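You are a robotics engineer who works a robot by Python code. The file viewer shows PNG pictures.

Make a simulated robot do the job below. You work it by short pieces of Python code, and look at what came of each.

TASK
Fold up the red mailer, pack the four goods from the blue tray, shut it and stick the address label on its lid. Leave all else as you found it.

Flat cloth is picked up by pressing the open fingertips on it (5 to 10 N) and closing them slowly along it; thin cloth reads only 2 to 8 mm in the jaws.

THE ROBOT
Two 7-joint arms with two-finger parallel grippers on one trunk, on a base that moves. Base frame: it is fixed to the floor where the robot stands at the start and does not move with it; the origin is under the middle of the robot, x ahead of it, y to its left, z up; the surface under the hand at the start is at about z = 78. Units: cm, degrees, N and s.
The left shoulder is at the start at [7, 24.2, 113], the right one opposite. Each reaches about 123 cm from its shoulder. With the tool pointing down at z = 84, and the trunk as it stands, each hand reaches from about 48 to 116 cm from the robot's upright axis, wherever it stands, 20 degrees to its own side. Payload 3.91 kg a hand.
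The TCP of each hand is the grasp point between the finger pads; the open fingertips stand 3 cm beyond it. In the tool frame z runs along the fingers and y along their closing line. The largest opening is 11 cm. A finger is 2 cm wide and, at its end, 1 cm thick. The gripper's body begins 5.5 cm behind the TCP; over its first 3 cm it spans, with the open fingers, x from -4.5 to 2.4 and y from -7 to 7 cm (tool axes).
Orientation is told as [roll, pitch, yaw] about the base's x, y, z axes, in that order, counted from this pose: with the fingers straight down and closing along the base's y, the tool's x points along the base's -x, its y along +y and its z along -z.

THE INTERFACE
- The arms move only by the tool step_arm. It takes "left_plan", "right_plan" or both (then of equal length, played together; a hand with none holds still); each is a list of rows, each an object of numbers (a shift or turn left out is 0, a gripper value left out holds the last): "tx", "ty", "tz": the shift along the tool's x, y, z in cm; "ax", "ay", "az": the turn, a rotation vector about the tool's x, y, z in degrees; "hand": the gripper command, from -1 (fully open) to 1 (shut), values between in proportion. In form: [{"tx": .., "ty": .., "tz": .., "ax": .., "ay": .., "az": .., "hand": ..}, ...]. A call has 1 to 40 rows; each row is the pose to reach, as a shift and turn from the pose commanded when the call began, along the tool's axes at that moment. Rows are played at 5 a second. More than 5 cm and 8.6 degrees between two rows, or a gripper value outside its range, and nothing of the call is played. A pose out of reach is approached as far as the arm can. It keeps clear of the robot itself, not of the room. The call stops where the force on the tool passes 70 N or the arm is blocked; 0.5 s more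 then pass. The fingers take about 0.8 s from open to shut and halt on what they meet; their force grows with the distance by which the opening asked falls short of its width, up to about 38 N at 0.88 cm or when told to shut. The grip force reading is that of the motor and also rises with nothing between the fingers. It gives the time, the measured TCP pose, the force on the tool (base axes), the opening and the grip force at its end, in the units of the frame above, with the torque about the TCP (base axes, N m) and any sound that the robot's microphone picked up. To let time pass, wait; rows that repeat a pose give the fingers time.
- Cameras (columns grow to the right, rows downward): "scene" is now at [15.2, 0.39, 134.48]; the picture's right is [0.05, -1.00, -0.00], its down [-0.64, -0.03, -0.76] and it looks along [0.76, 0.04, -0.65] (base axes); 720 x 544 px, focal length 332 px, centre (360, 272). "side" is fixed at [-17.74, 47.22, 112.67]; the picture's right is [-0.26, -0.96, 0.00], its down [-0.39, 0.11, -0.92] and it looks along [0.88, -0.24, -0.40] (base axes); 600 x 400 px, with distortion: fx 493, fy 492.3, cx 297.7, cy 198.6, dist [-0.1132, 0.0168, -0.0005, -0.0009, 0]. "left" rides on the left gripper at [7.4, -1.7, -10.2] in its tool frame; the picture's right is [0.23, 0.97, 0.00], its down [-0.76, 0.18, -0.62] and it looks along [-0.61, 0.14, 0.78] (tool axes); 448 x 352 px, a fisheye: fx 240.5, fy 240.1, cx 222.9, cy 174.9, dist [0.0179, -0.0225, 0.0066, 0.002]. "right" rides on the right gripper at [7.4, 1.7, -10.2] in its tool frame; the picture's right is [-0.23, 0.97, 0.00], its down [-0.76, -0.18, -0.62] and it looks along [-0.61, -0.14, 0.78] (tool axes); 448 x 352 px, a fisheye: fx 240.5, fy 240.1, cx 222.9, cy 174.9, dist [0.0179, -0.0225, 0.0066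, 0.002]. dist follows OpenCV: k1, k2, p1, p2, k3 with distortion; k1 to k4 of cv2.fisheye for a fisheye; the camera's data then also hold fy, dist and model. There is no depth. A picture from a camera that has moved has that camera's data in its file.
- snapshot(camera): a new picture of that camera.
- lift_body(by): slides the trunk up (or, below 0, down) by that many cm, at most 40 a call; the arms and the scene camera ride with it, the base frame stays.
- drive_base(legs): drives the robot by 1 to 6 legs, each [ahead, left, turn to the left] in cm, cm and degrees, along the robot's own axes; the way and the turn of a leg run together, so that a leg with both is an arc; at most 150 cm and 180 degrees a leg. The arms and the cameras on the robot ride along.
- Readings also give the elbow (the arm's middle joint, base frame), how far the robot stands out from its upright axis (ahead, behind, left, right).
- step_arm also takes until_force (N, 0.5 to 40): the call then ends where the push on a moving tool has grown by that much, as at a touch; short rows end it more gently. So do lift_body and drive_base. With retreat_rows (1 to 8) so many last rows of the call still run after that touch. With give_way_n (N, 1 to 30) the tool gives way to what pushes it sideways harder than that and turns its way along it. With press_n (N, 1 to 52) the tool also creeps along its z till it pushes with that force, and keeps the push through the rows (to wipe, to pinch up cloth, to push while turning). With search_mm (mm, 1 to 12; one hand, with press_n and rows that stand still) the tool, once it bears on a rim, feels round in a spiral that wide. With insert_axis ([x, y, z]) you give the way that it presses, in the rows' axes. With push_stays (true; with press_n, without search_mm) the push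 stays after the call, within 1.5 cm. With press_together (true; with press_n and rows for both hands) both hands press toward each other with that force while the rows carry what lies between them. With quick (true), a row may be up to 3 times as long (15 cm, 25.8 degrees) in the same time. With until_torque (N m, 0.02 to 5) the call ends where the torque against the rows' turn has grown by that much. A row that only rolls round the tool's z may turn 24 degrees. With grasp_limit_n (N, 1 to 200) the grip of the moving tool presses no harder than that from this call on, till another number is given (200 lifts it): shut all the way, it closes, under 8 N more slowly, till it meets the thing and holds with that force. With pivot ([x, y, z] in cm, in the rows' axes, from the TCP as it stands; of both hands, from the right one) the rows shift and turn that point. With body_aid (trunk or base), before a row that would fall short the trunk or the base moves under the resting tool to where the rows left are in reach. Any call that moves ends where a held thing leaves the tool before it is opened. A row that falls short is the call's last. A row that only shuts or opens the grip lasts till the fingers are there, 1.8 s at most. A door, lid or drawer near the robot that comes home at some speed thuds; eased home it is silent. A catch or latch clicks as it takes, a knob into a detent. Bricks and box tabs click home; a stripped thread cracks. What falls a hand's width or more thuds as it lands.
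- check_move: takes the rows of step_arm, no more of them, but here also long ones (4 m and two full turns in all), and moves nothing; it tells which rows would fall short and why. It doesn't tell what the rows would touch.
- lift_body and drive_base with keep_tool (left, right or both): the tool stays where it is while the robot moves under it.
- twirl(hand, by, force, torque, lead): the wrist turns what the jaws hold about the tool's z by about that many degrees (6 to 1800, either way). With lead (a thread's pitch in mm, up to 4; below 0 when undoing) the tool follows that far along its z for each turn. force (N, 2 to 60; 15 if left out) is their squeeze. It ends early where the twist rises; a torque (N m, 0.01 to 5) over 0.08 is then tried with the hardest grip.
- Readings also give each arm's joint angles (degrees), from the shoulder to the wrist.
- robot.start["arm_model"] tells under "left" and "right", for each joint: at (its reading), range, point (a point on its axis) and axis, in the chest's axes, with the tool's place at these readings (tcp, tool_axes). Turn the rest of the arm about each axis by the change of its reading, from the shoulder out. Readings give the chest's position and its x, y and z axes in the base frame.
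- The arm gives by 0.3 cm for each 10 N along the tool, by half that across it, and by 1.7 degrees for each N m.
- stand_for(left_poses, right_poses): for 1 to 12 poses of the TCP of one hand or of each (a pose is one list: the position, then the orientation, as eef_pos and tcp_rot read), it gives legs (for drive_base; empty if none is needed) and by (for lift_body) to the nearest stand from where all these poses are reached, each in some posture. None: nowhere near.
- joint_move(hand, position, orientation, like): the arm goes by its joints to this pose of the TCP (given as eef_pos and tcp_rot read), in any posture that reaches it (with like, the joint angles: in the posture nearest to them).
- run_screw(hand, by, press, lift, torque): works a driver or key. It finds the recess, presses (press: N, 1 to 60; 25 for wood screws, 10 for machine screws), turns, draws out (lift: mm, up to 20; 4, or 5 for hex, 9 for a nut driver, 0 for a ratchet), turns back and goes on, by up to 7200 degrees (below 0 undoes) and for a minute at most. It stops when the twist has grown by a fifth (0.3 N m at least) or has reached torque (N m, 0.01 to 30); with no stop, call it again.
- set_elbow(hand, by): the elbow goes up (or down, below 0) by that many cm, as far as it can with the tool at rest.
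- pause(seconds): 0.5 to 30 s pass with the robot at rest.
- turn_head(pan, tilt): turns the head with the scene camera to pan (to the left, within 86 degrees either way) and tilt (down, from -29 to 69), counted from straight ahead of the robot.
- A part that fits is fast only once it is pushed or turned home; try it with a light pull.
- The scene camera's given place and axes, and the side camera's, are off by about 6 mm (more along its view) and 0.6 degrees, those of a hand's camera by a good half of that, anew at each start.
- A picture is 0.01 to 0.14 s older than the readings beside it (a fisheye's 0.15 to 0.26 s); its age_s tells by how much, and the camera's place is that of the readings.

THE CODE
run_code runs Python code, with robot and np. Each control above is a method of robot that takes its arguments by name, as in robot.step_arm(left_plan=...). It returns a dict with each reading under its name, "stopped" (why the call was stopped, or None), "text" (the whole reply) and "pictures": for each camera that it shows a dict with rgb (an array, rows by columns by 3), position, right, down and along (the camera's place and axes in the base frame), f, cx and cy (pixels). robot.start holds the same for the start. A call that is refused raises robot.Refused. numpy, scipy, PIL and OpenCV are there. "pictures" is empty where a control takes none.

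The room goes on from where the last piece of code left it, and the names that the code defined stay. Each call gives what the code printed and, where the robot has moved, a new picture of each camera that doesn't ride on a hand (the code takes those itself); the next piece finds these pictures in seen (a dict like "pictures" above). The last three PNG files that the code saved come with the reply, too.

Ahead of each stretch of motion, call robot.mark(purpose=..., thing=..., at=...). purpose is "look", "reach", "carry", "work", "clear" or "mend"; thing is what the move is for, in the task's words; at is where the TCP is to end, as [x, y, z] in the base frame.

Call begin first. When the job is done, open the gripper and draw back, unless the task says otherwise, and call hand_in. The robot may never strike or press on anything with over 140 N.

Request:
begin()

```text
The code runs in /workdir/runs/start0.
clock: 0.0
left_eef_pos: [73.57, 26.04, 104.09]
left_tcp_rot: [0.1, 0.1, 0.1]
left_contact_force: [0.3, 0.5, -0.2]
left_torque: [-0.01, -0.02, 0.0]
left_gripper_width: 11.02
left_grip_force: 0.1
left_joint angles: [71.2, 47.1, -53.0, 109.3, 84.3, -115.4, 56.6]
left_elbow: [44.76, 61.65, 102.64]
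right_eef_pos: [66.24, -32.77, 109.3]
right_tcp_rot: [0.0, 0.1, 0.0]
right_contact_force: [0.5, 0.2, 0.3]
right_torque: [0.02, 0.01, -0.01]
right_gripper_width: 11.0
right_grip_force: 0.0
right_joint angles: [75.5, 58.0, -52.9, 116.8, -86.1, 115.2, -122.9]
right_elbow: [38.03, -68.44, 107.5]
trunk travel left (down, up): [-57.5, 36.5]
robot x, y, heading: [-0.02, -0.04, -0.1]
stands out: [80.0, 27.0, 71.6, 78.3]
chest position: [1.07, -0.05, 112.85]
chest axes: [[1.0, 0.0, -0.0092], [0.0, 1.0, 0.0006], [0.0092, -0.0006, 1.0]]
head pan, tilt: [2.9, 39.7]
at 0 s; pictures: scene, side
```

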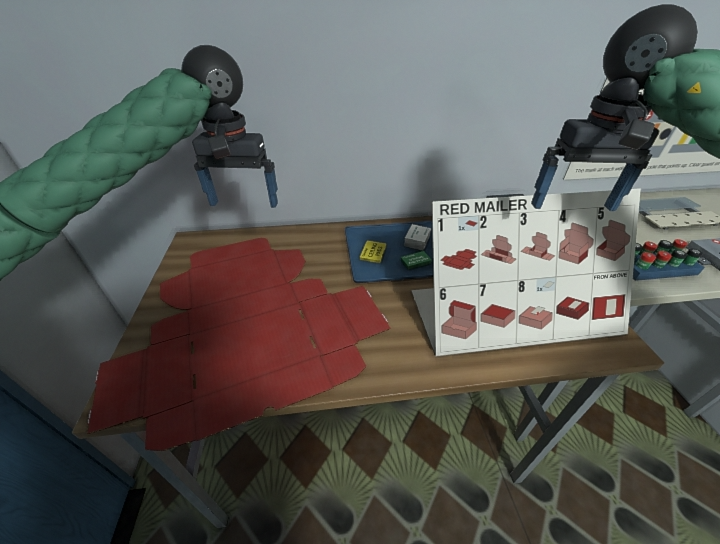

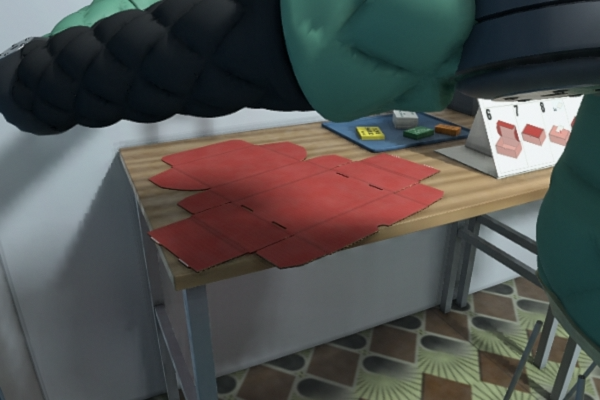

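```python
import numpy as np, cv2
from PIL import Image
print(robot.start.keys())
P=robot.start['pictures']
for k,v in P.items():
    print(k,{a:b for a,b in v.items() if a!='rgb'})
print(robot.start['arm_model'])
def crop(img,x0,y0,x1,y1,s,fn):
    im=Image.fromarray(img[y0:y1,x0:x1]).resize((int((x1-x0)*s),int((y1-y0)*s)),Image.LANCZOS); im.save(fn)
sc=P['scene']['rgb']
crop(sc,420,180,660,370,5,'a.png')
crop(sc,70,220,410,470,4,'b.png')
L=robot.snapshot(camera='left'); R=robot.snapshot(camera='right')
print(L.keys())
im=np.hstack([L['pictures']['left']['rgb'],R['pictures']['right']['rgb']])
crop(im,0,0,896,352,2,'c.png')
```

```text
dict_keys(['stopped', 'text', 'clock', 'left_eef_pos', 'left_tcp_rot', 'left_contact_force', 'left_torque', 'left_gripper_width', 'left_grip_force', 'left_joint angles', 'left_elbow', 'right_eef_pos', 'right_tcp_rot', 'right_contact_force', 'right_torque', 'right_gripper_width', 'right_grip_force', 'right_joint angles', 'right_elbow', 'trunk travel left (down, up)', 'robot x, y, heading', 'stands out', 'chest position', 'chest axes', 'head pan, tilt', 'pictures', 'arm_model'])
scene {'position': array([ 15.2 ,   0.39, 134.48]), 'right': array([ 0.051 , -0.9987, -0.001 ]), 'down': array([-0.6449, -0.0321, -0.7636]), 'along': array([ 0.7625,  0.0396, -0.6457]), 'f': 332.2, 'cx': 360.0, 'cy': 272.0, 'age_s': 0.018}
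right {'position': array([ 58.97, -31.04, 119.59]), 'right': array([2.272e-01, 9.738e-01, 9.000e-04]), 'down': array([ 0.7627, -0.1786,  0.6216]), 'along': array([ 0.6055, -0.1405, -0.7834]), 'f': 240.5, 'cx': 222.9, 'cy': 174.9, 'fy': 240.1, 'dist': array([ 0.0179, -0.0225,  0.0066,  0.002 ]), 'model': 'fisheye', 'age_s': 0.17}
left {'position': array([ 66.21,  24.37, 114.28]), 'right': array([-0.2263,  0.974 ,  0.0013]), 'down': array([0.7628, 0.1763, 0.6221]), 'along': array([ 0.6058,  0.1418, -0.7829]), 'f': 240.5, 'cx': 222.9, 'cy': 174.9, 'fy': 240.1, 'dist': array([ 0.0179, -0.0225,  0.0066,  0.002 ]), 'model': 'fisheye', 'age_s': 0.216}
side {'position': array([-17.74,  47.22, 112.67]), 'right': array([-0.2637, -0.9646,  0.    ]), 'down': array([-0.3863,  0.1056, -0.9163]), 'along': array([ 0.8839, -0.2416, -0.4005]), 'f': 493.0, 'cx': 297.7, 'cy': 198.6, 'fy': 492.3, 'dist': array([-0.1132,  0.0168, -0.0005, -0.0009,  0.    ]), 'model': 'radial', 'age_s': 0.02}
{'left': {'at': [71.17, 47.11, -53.0, 109.26, 84.35, -115.35, 56.63], 'range': [[-66.0, 170.0], [-23.0, 147.0], [-147.0, 147.0], [2.0, 144.0], [-164.0, 164.0], [-115.0, 115.0], [-172.0, 172.0]], 'point': [[5.96, 15.65, 0.12], [5.96, 24.31, 0.12], [16.45, 36.2, -3.36], [43.67, 61.91, -10.03], [54.67, 51.76, -3.33], [71.29, 26.14, 11.5], [71.39, 26.14, 6.0]], 'axis': [[0.0, -1.0, 0.0006], [0.3141, 0.0005, 0.9494], [-0.6462, -0.7325, 0.2142], [0.1677, -0.4101, -0.8965], [-0.4896, 0.7546, -0.4368], [-0.835, -0.5501, -0.0144], [-0.0173, 0.0001, 0.9998]], 'slides': [False, False, False, False, False, False, False], 'tcp': [71.62, 26.14, -7.5], 'tool_axes': [[-0.9998, -0.0001, -0.0173], [-0.0001, 1.0, -0.0001], [0.0173, -0.0001, -0.9998]]}, 'right': {'at': [75.46, 58.04, -52.89, 116.81, -86.11, 115.21, -122.94],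 'range': [[-66.0, 170.0], [-23.0, 147.0], [-147.0, 147.0], [2.0, 144.0], [-164.0, 164.0], [-115.0, 115.0], [-172.0, 172.0]], 'point': [[5.96, -15.52, 0.14], [5.96, -24.19, 0.14], [14.29, -37.95, -1.93], [36.71, -68.5, -5.2], [47.5, -58.47, 2.01], [63.96, -32.69, 16.73], [64.05, -32.69, 11.23]], 'axis': [[0.0, -1.0, 0.0006], [-0.2422, -0.0005, -0.9702], [0.5136, -0.8485, -0.1277], [-0.3035, -0.3189, 0.8979], [0.4847, 0.7596, 0.4336], [-0.839, 0.5439, -0.015], [0.0172, -0.001, -0.9999]], 'slides': [False, False, False, False, False, False, False], 'tcp': [64.28, -32.71, -2.27], 'tool_axes': [[-0.9999, 0.0002, -0.0172], [0.0002, 1.0, -0.001], [0.0172, -0.001, -0.9999]]}}
dict_keys(['stopped', 'text', 'taken', 'pictures'])
at 0 s; pictures: a.png, b.png, c.png
```

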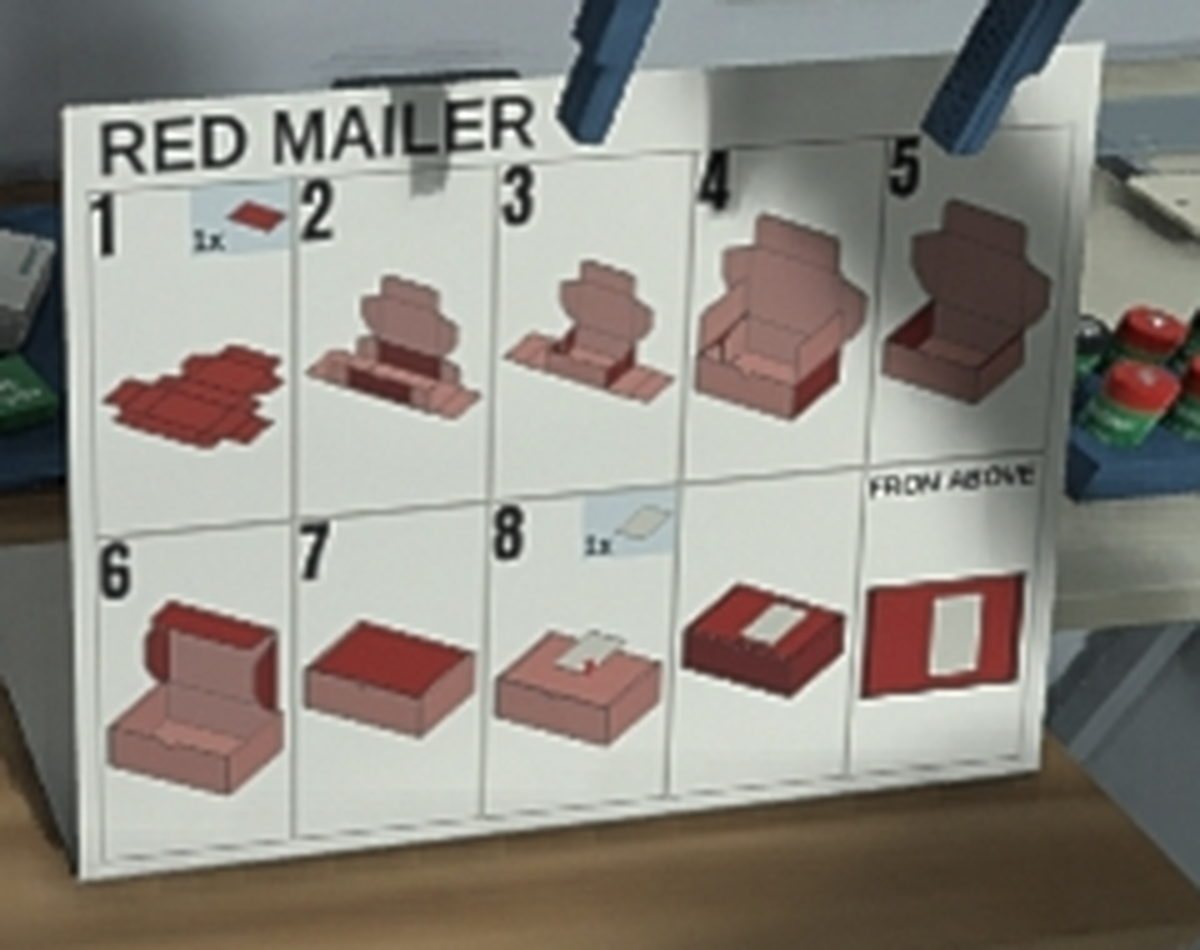

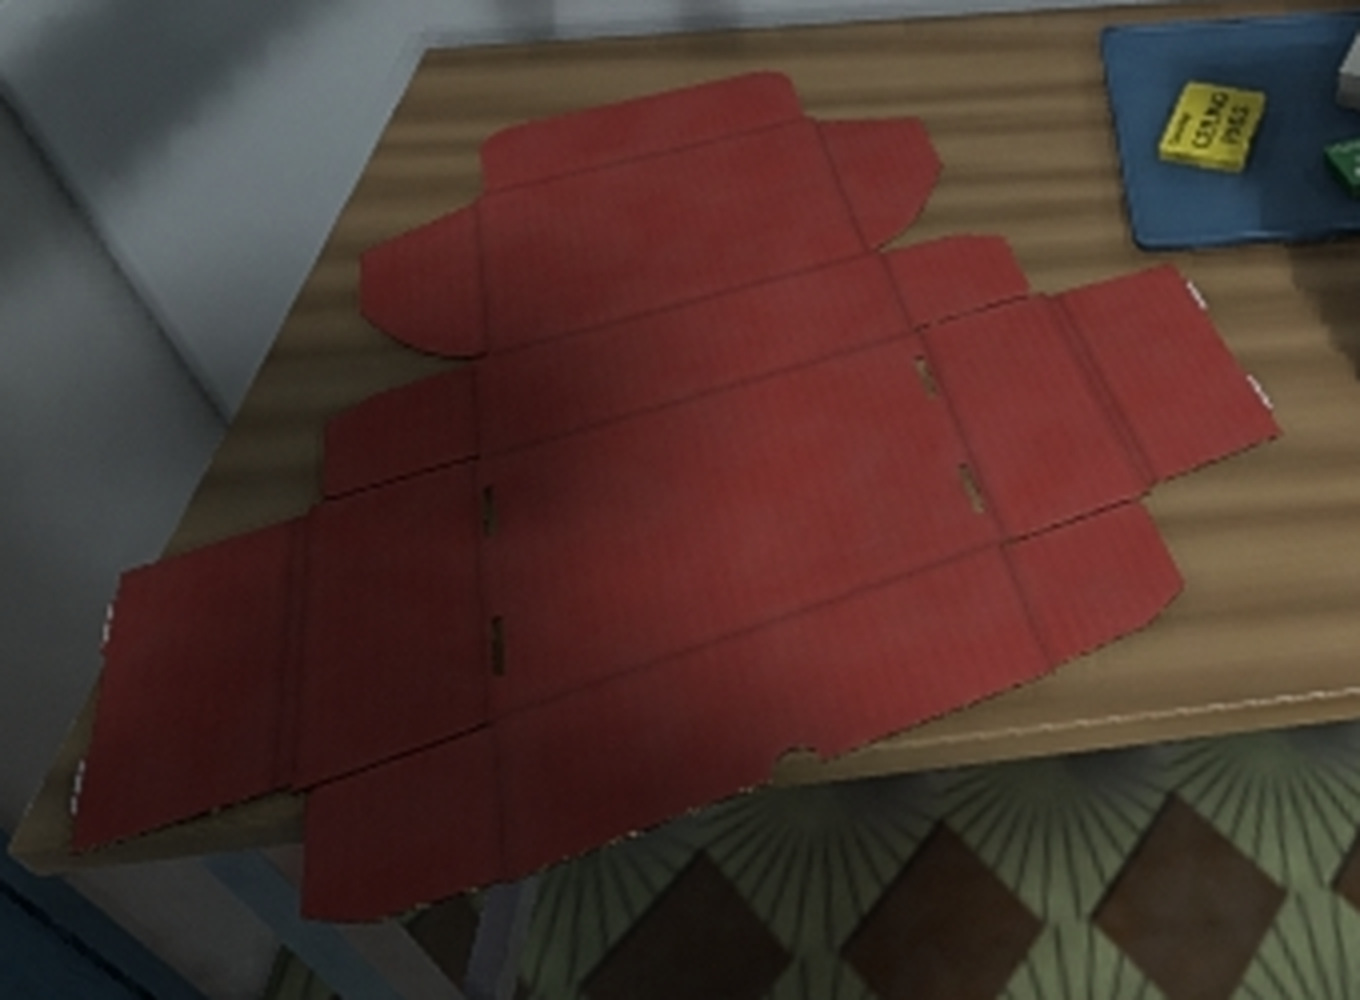

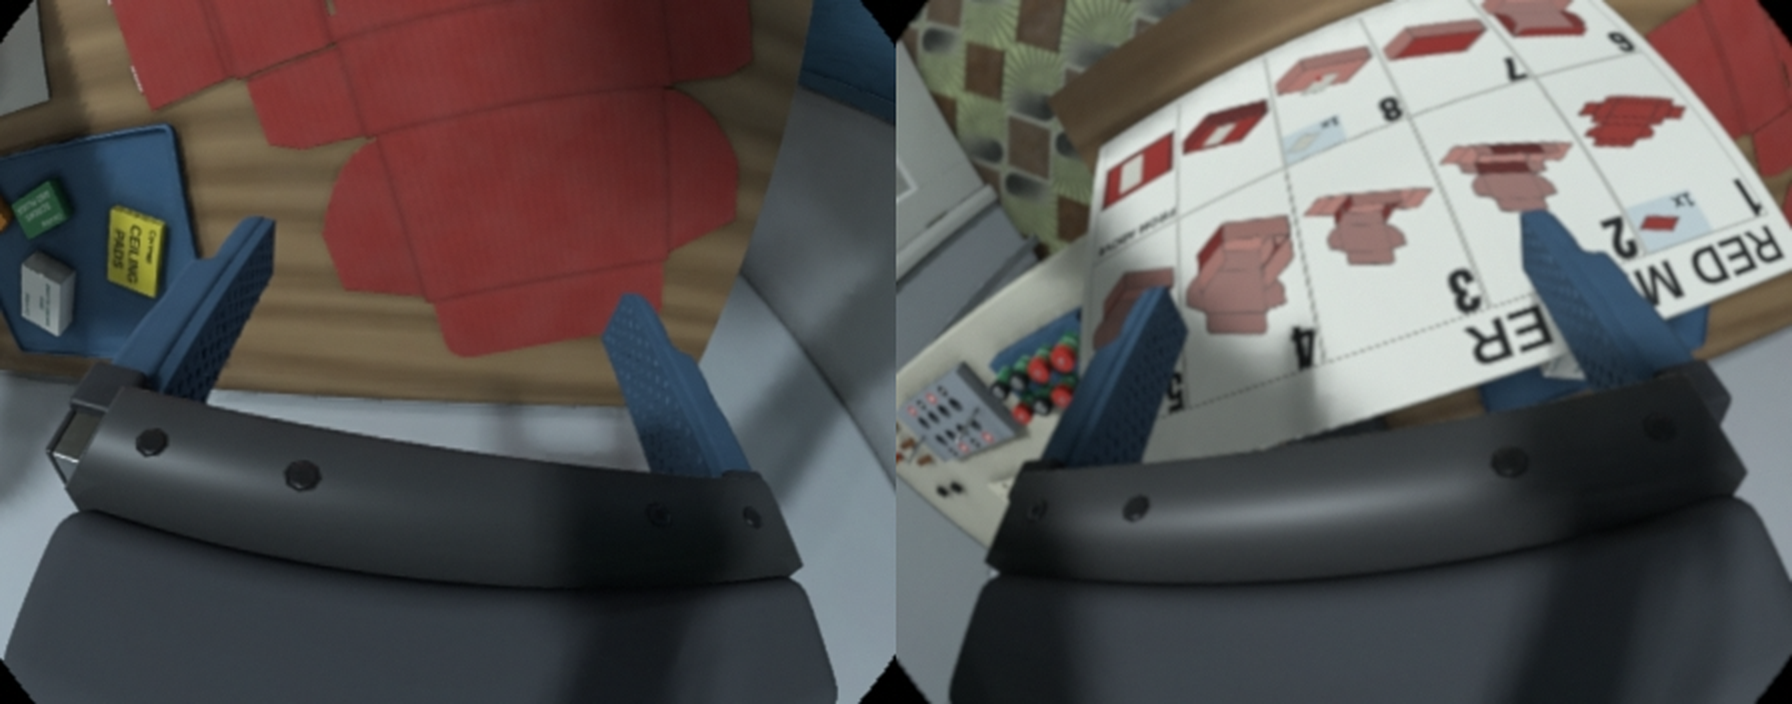

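```python
def ray(c,u,v):
    m=c.get('model')
    K=np.array([[c['f'],0,c['cx']],[0,c.get('fy',c['f']),c['cy']],[0,0,1.]])
    p=np.array([[[u,v]]],float)
    if m=='fisheye': q=cv2.fisheye.undistortPoints(p,K,np.array(c['dist']))[0,0]
    elif m=='radial': q=cv2.undistortPoints(p,K,np.array(c['dist']))[0,0]
    else: q=np.array([(u-c['cx'])/c['f'],(v-c['cy'])/c['f']])
    d=q[0]*np.array(c['right'])+q[1]*np.array(c['down'])+np.array(c['along'])
    return d/np.linalg.norm(d)
def hit(c,u,v,z=78.):
    d=ray(c,u,v); o=np.array(c['position']); return o+d*(z-o[2])/d[2]
def proj(c,X):
    X=np.asarray(X,float).reshape(-1,3)-np.array(c['position'])
    x=X@np.array(c['right']);y=X@np.array(c['down']);z=X@np.array(c['along'])
    m=c.get('model'); fy=c.get('fy',c['f'])
    if m=='fisheye':
        r=np.hypot(x,y)+1e-9; th=np.arctan2(r,z); k=c['dist']
        td=th*(1+k[0]*th**2+k[1]*th**4+k[2]*th**6+k[3]*th**8)
        return np.stack([c['cx']+c['f']*td*x/r,c['cy']+fy*td*y/r],1)
    z=np.where(z<1e-3,1e-3,z)
    a=x/z;b=y/z
    if m=='radial':
        k=c['dist'];r2=a*a+b*b;r2=np.minimum(r2,2);f=1+k[0]*r2+k[1]*r2**2+k[4]*r2**3
        a,b=a*f+2*k[2]*a*b+k[3]*(r2+2*a*a),b*f+k[2]*(r2+2*b*b)+2*k[3]*a*b
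    return np.stack([c['cx']+c['f']*a,c['cy']+fy*b],1)
def tri(obs):
    A=np.zeros((3,3));b=np.zeros(3)
    for c,u,v in obs:
        d=ray(c,u,v);M=np.eye(3)-np.outer(d,d);A+=M;b+=M@np.array(c['position'])
    X=np.linalg.solve(A,b)
    return X,[np.round(proj(c,X)[0]-[u,v],1) for c,u,v in obs]
def snap(name,n=4):
    cs=[robot.snapshot(camera=name)['pictures'][name] for i in range(n)]
    c=dict(cs[-1]); c['rgb']=np.mean([k['rgb'].astype(float) for k in cs],0).astype(np.uint8); return c
def top(c,x0,x1,y0,y1,z,s=12,fn=None,grid=5,gam=0.75):
    xs=np.arange(x1,x0,-1/s);ys=np.arange(y1,y0,-1/s)
    X,Y=np.meshgrid(xs,ys,indexing='ij')
    uv=proj(c,np.stack([X,Y,np.full_like(X,z)],-1)).reshape(X.shape+(2,)).astype(np.float32)
    im=cv2.remap(c['rgb'],uv[...,0],uv[...,1],cv2.INTER_CUBIC)
    im=(255*(im/255.)**gam).astype(np.uint8)
    if grid:
        for x in np.arange(np.ceil(x0/grid)*grid,x1,grid):
            r=int((x1-x)*s)
            for y in np.arange(np.ceil(y0/grid)*grid,y1,grid):
                cc=int((y1-y)*s); cv2.drawMarker(im,(cc,r),(255,255,0),cv2.MARKER_CROSS,6,1)
            cv2.putText(im,str(int(x)),(0,r),0,0.45,(0,255,255),1)
        for y in np.arange(np.ceil(y0/grid)*grid,y1,grid):
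            cv2.putText(im,str(int(y)),(int((y1-y)*s),12),0,0.45,(0,255,255),1)
    if fn: Image.fromarray(im).save(fn)
    return im
S0=snap('scene',8);D0=snap('side',8);L0=snap('left',8);R0=snap('right',8)
top(S0,35,105,-10,70,78,15,'a.png')
crop(D0['rgb'],300,60,600,220,5,'b.png')
top(L0,35,105,-30,70,78,12,'c.png')
```

```text
at 0 s; pictures: a.png, b.png, c.png
```

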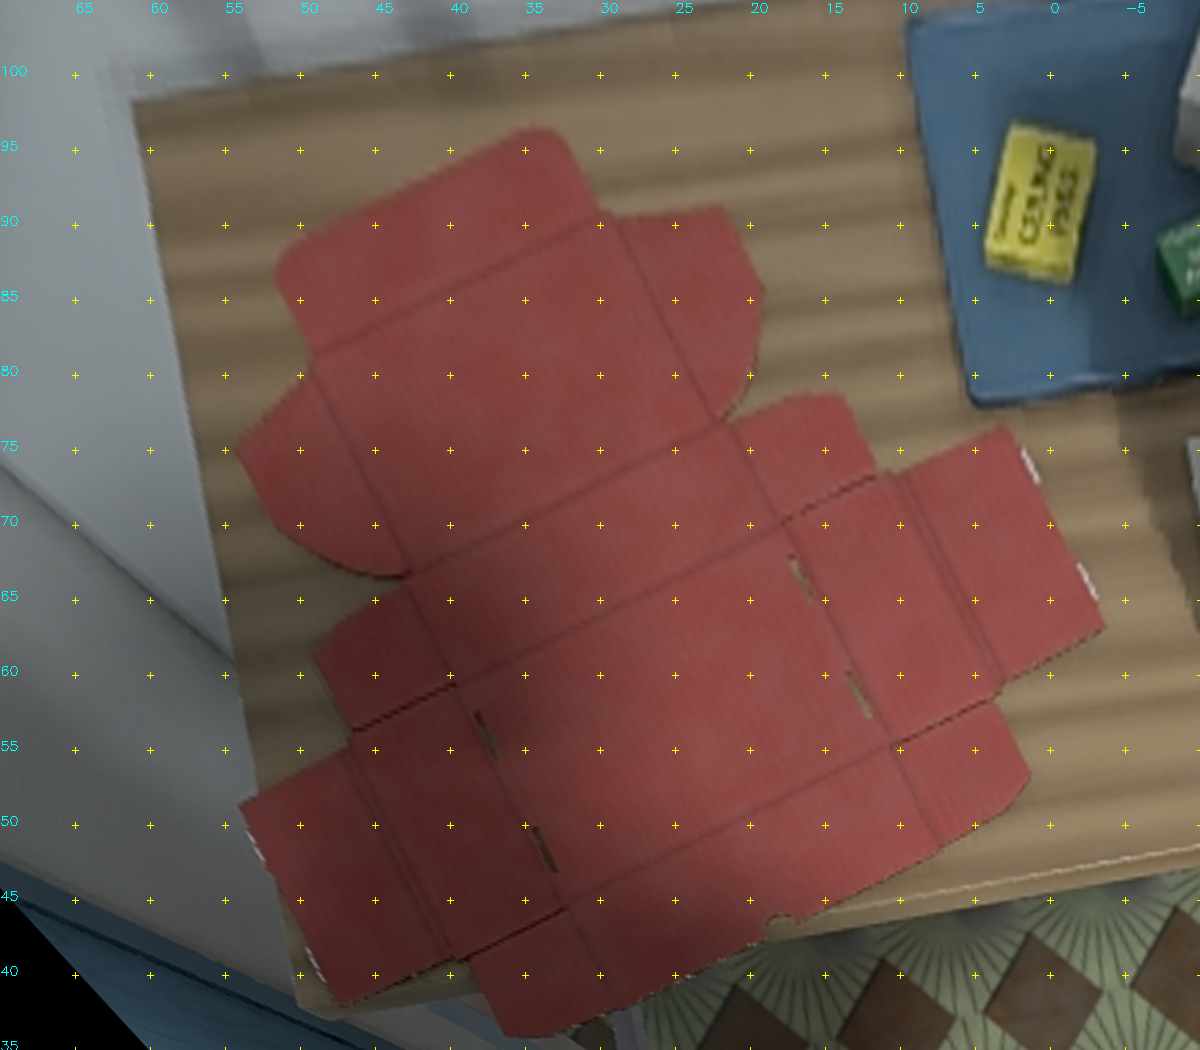

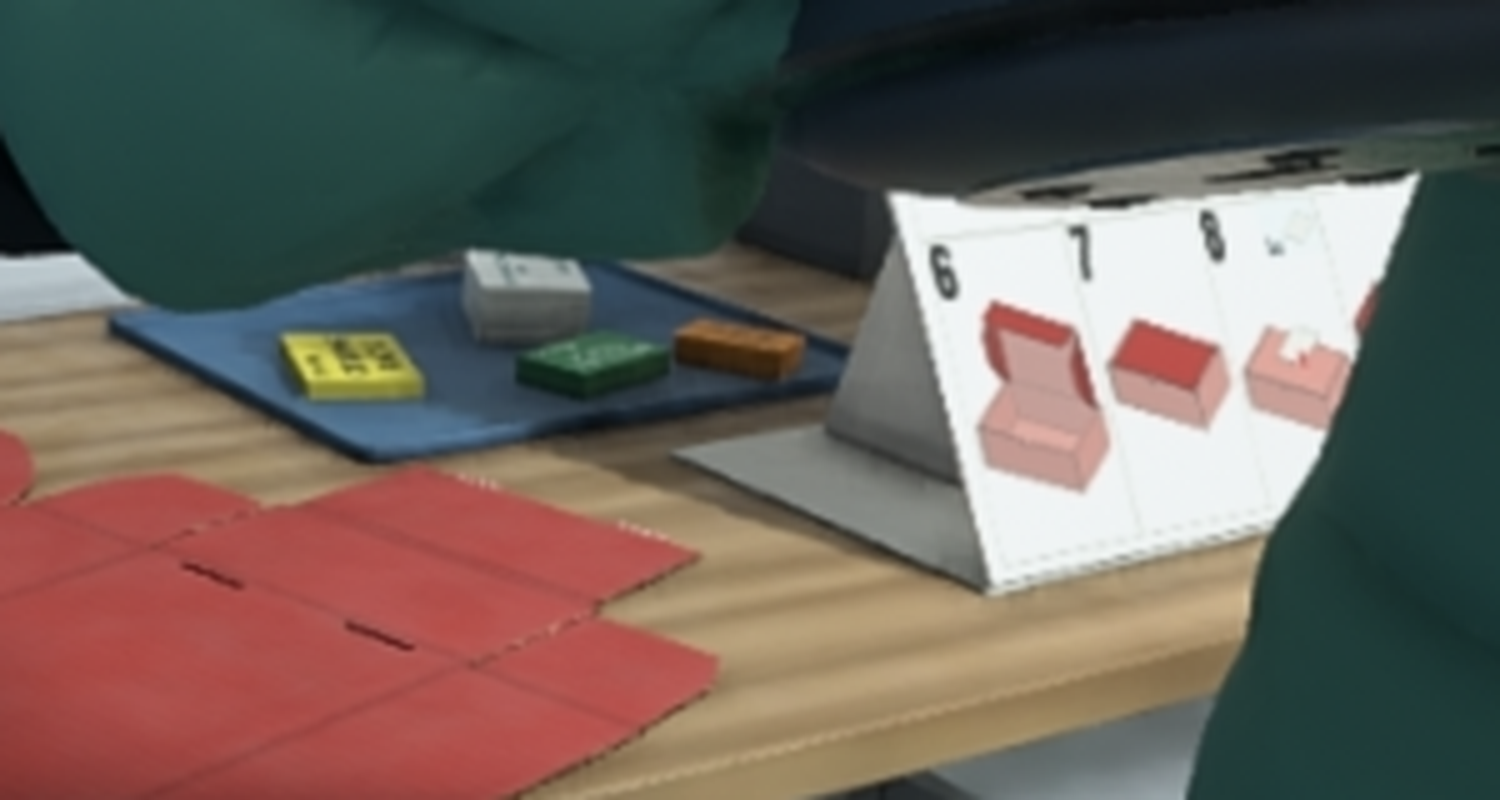

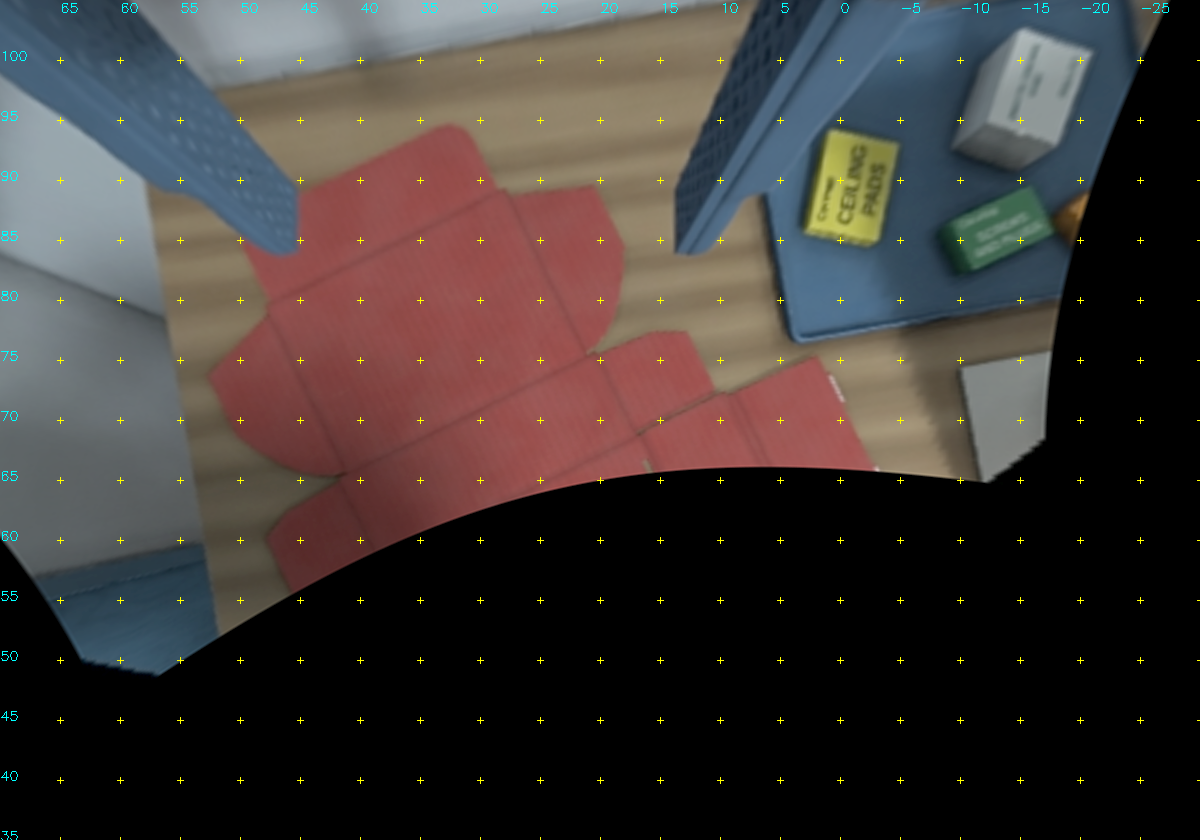

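```python
import time
def gam(img,g=0.7): return (255*(img/255.)**g).astype(np.uint8)
def zoom(c,x0,y0,x1,y1,s,fn,g=0.7,step=20,pts=None,lines=None):
    img=c['rgb'] if isinstance(c,dict) else c
    M=np.array([[s,0,-x0*s],[0,s,-y0*s]],float)
    im=cv2.warpAffine(gam(img,g),M,(int((x1-x0)*s),int((y1-y0)*s)),flags=cv2.INTER_CUBIC)
    if step:
        for u in range(int(np.ceil(x0/step)*step),int(x1),step):
            cv2.line(im,(int((u-x0)*s),0),(int((u-x0)*s),8),(0,255,255),1); cv2.putText(im,str(u),(int((u-x0)*s)+2,20),0,0.4,(0,255,255),1)
        for v in range(int(np.ceil(y0/step)*step),int(y1),step):
            cv2.line(im,(0,int((v-y0)*s)),(8,int((v-y0)*s)),(0,255,255),1); cv2.putText(im,str(v),(10,int((v-y0)*s)+4),0,0.4,(0,255,255),1)
    if lines is not None:
        for ln in lines:
            col=(0,255,0)
            if isinstance(ln,tuple): ln,col=ln
            ln=np.asarray(ln,float); Q=np.concatenate([np.linspace(ln[i],ln[i+1],6) for i in range(len(ln)-1)])
            uv=(proj(c,Q)-[x0,y0])*s
            cv2.polylines(im,[np.clip(uv*8,-1e6,1e6).astype(np.int32)],False,col,1,cv2.LINE_AA,3)
    if pts is not None:
        for p in (proj(c,pts)-[x0,y0])*s: cv2.drawMarker(im,(int(p[0]),int(p[1])),(255,255,0),cv2.MARKER_CROSS,9,1)
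    if fn: Image.fromarray(im).save(fn)
    return im
zoom(S0,0,0,720,544,2,'a.png',0.55,40)
zoom(D0,110,120,460,300,4.5,'b.png')
zoom(R0,0,0,448,352,3,'c.png')
```

```text
at 0 s; pictures: a.png, b.png, c.png
```

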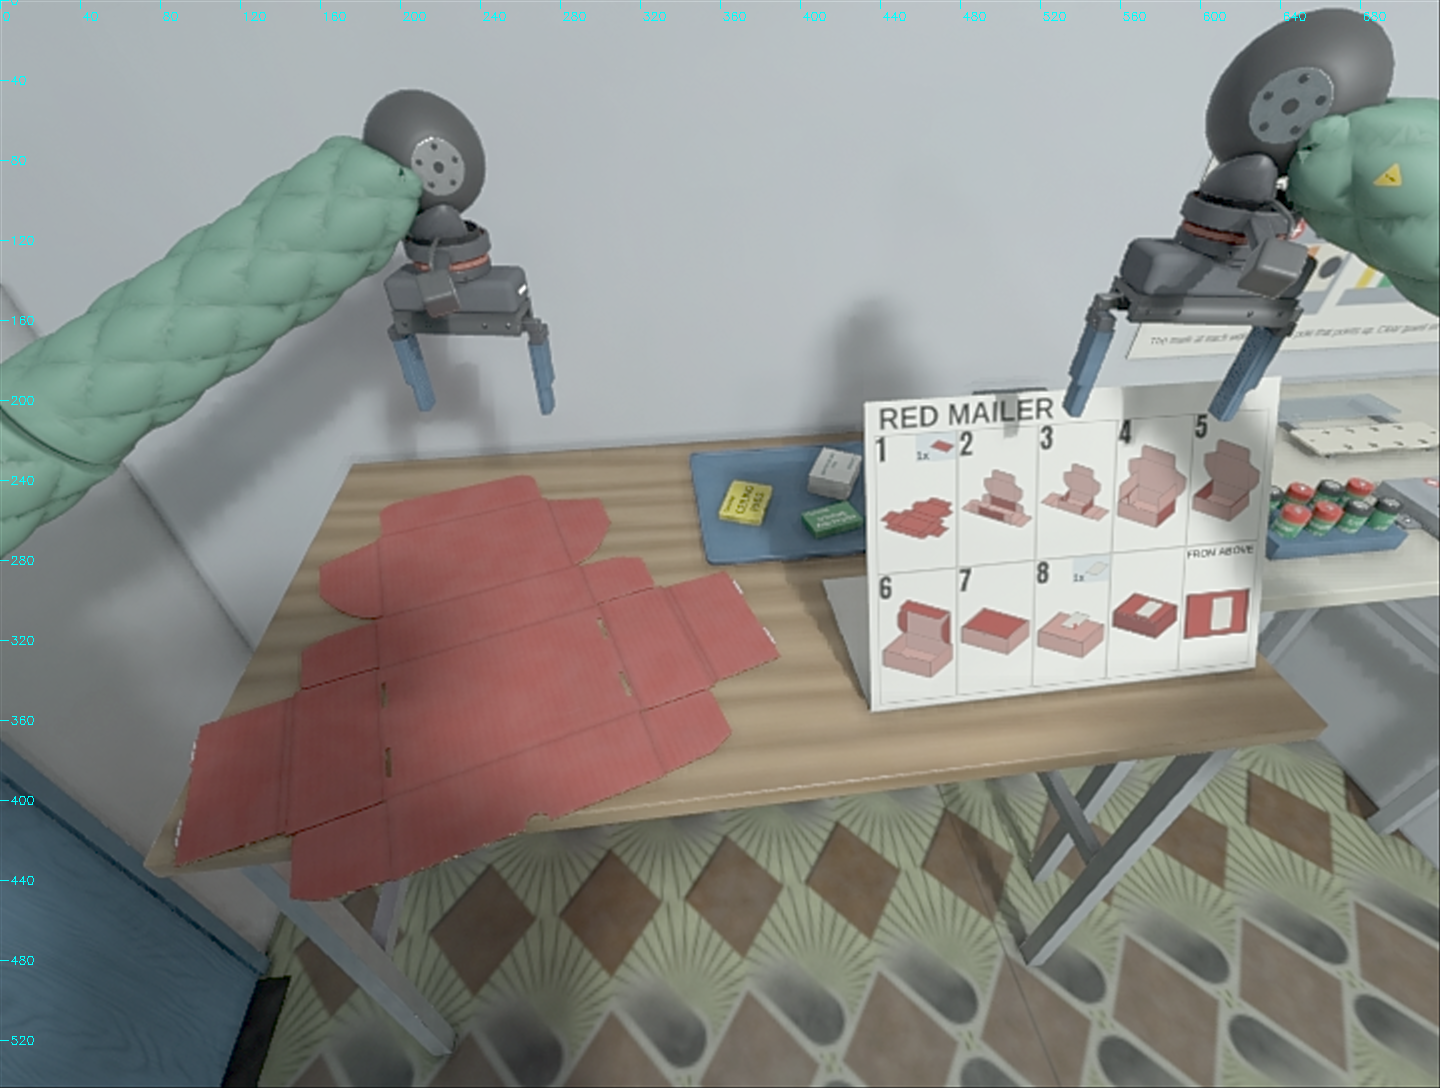

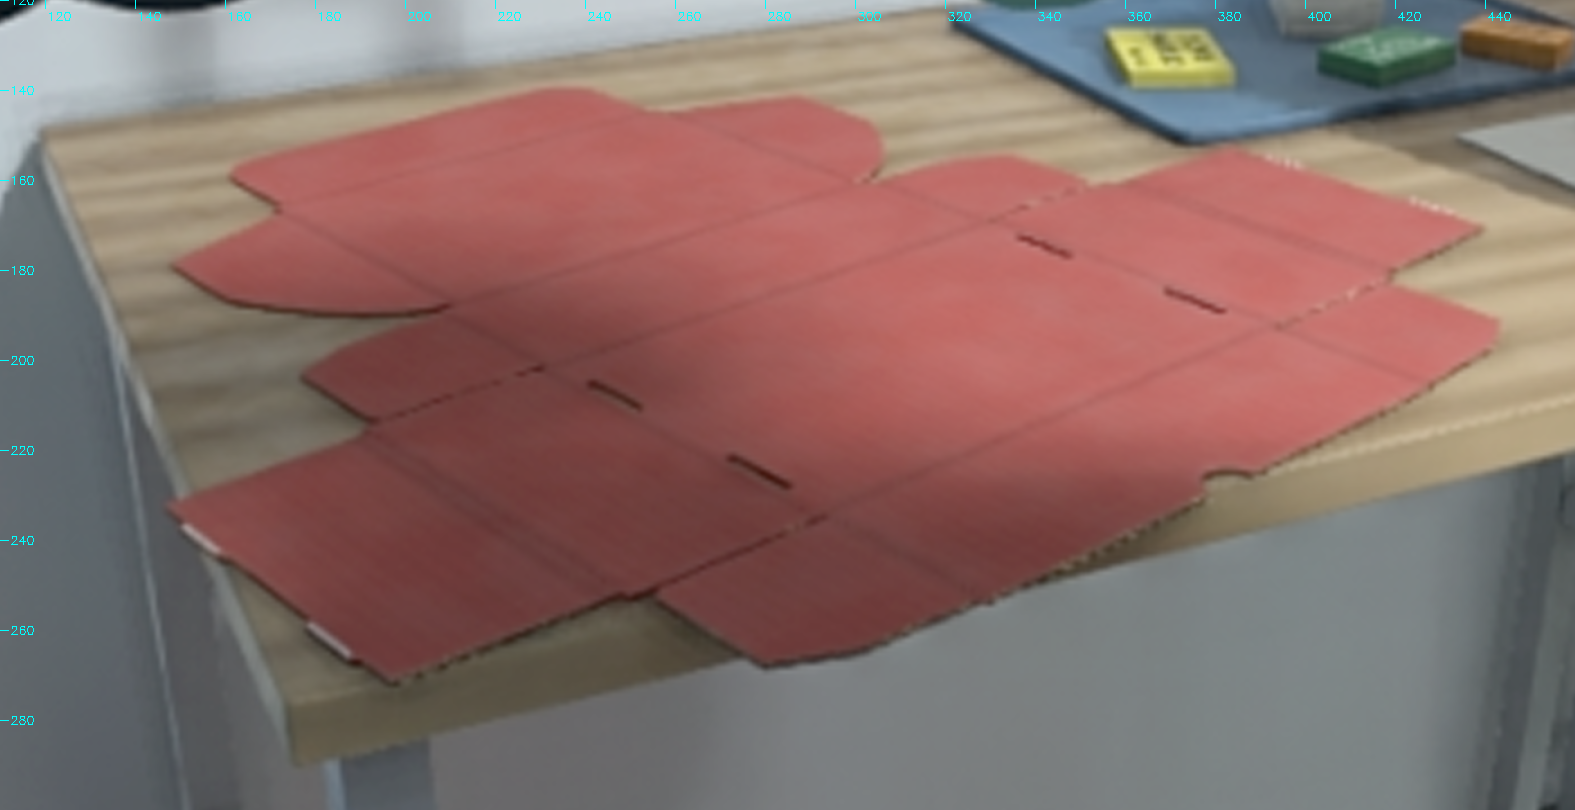

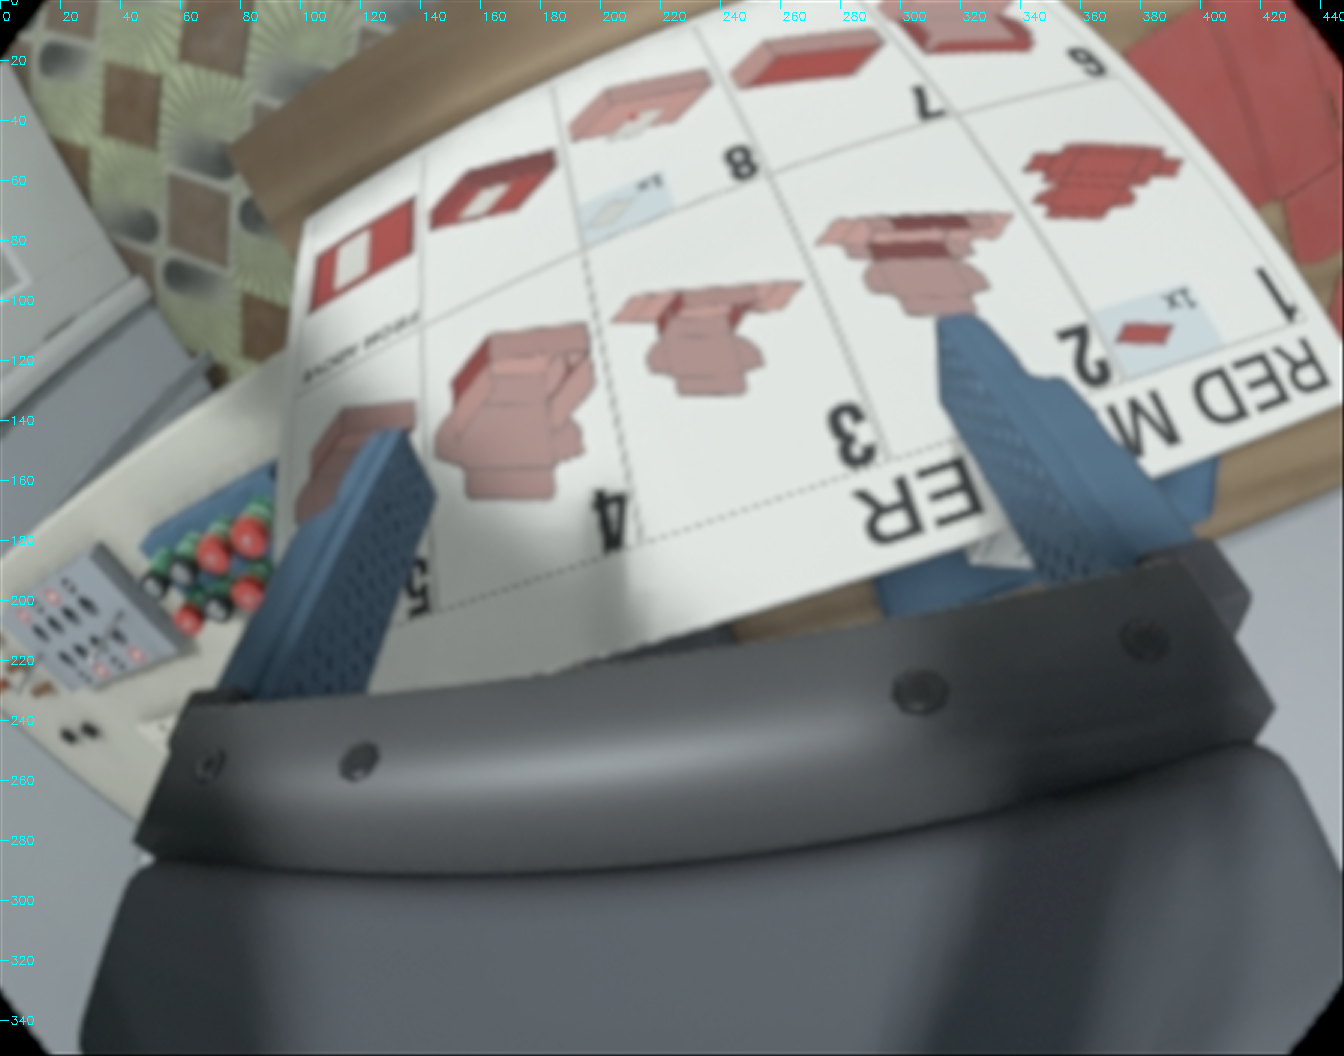

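```python
np.set_printoptions(precision=2,suppress=True,linewidth=170)
for n,(u,v),z in [('lwall floor',(143,489),0),('lwall floor2',(128,543),0),('leg',(224,527),0),('legR',(515,483),0),('tBL',(176,232),78.5),('tFL',(72,430),78.5),('tFR',(663,362),78.5),('tB',(420,217),78.5),('cardL',(436,356),78.5),('cardR',(628,333),78.5),('cardfoot',(411,290),78.5),('rtable leg',(690,416),0)]:
    print(n,hit(S0,u,v,z))
# corner of room: vertical line through (0,143),(125,325)
for u,v in [(0,143),(62,232),(125,325)]:
    d=ray(S0,u,v);print(np.degrees(np.arctan2(d[1],d[0])))
print(tri([(S0,432.5,201.5),(R0,448,113)]))
zoom(S0,80,280,240,460,7,'a.png',0.55,10)
zoom(S0,230,225,400,415,7,'b.png',0.55,10)
zoom(L0,40,0,400,190,4.4,'c.png',0.6,10)
```

```text
lwall floor [51.4  79.28  0.  ]
lwall floor2 [36.5  75.79  0.  ]
leg [42.13 46.67  0.  ]
legR [ 59.98 -52.72   0.  ]
tBL [97.36 60.76 78.5 ]
tFL [38.06 49.82 78.5 ]
tFR [ 56.8  -57.33  78.5 ]
tB [109.87 -14.21  78.5 ]
cardL [ 55.97 -12.75  78.5 ]
cardR [ 63.96 -54.54  78.5 ]
cardfoot [75.1  -9.02 78.5 ]
rtable leg [  88.6  -132.54    0.  ]
49.82748809624441
49.77897434527508
49.918845279554006
(array([ 69.41, -10.37, 104.47]), [array([2.1, 6. ]), array([7.1, 9. ])])
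at 0 s; pictures: a.png, b.png, c.png
```

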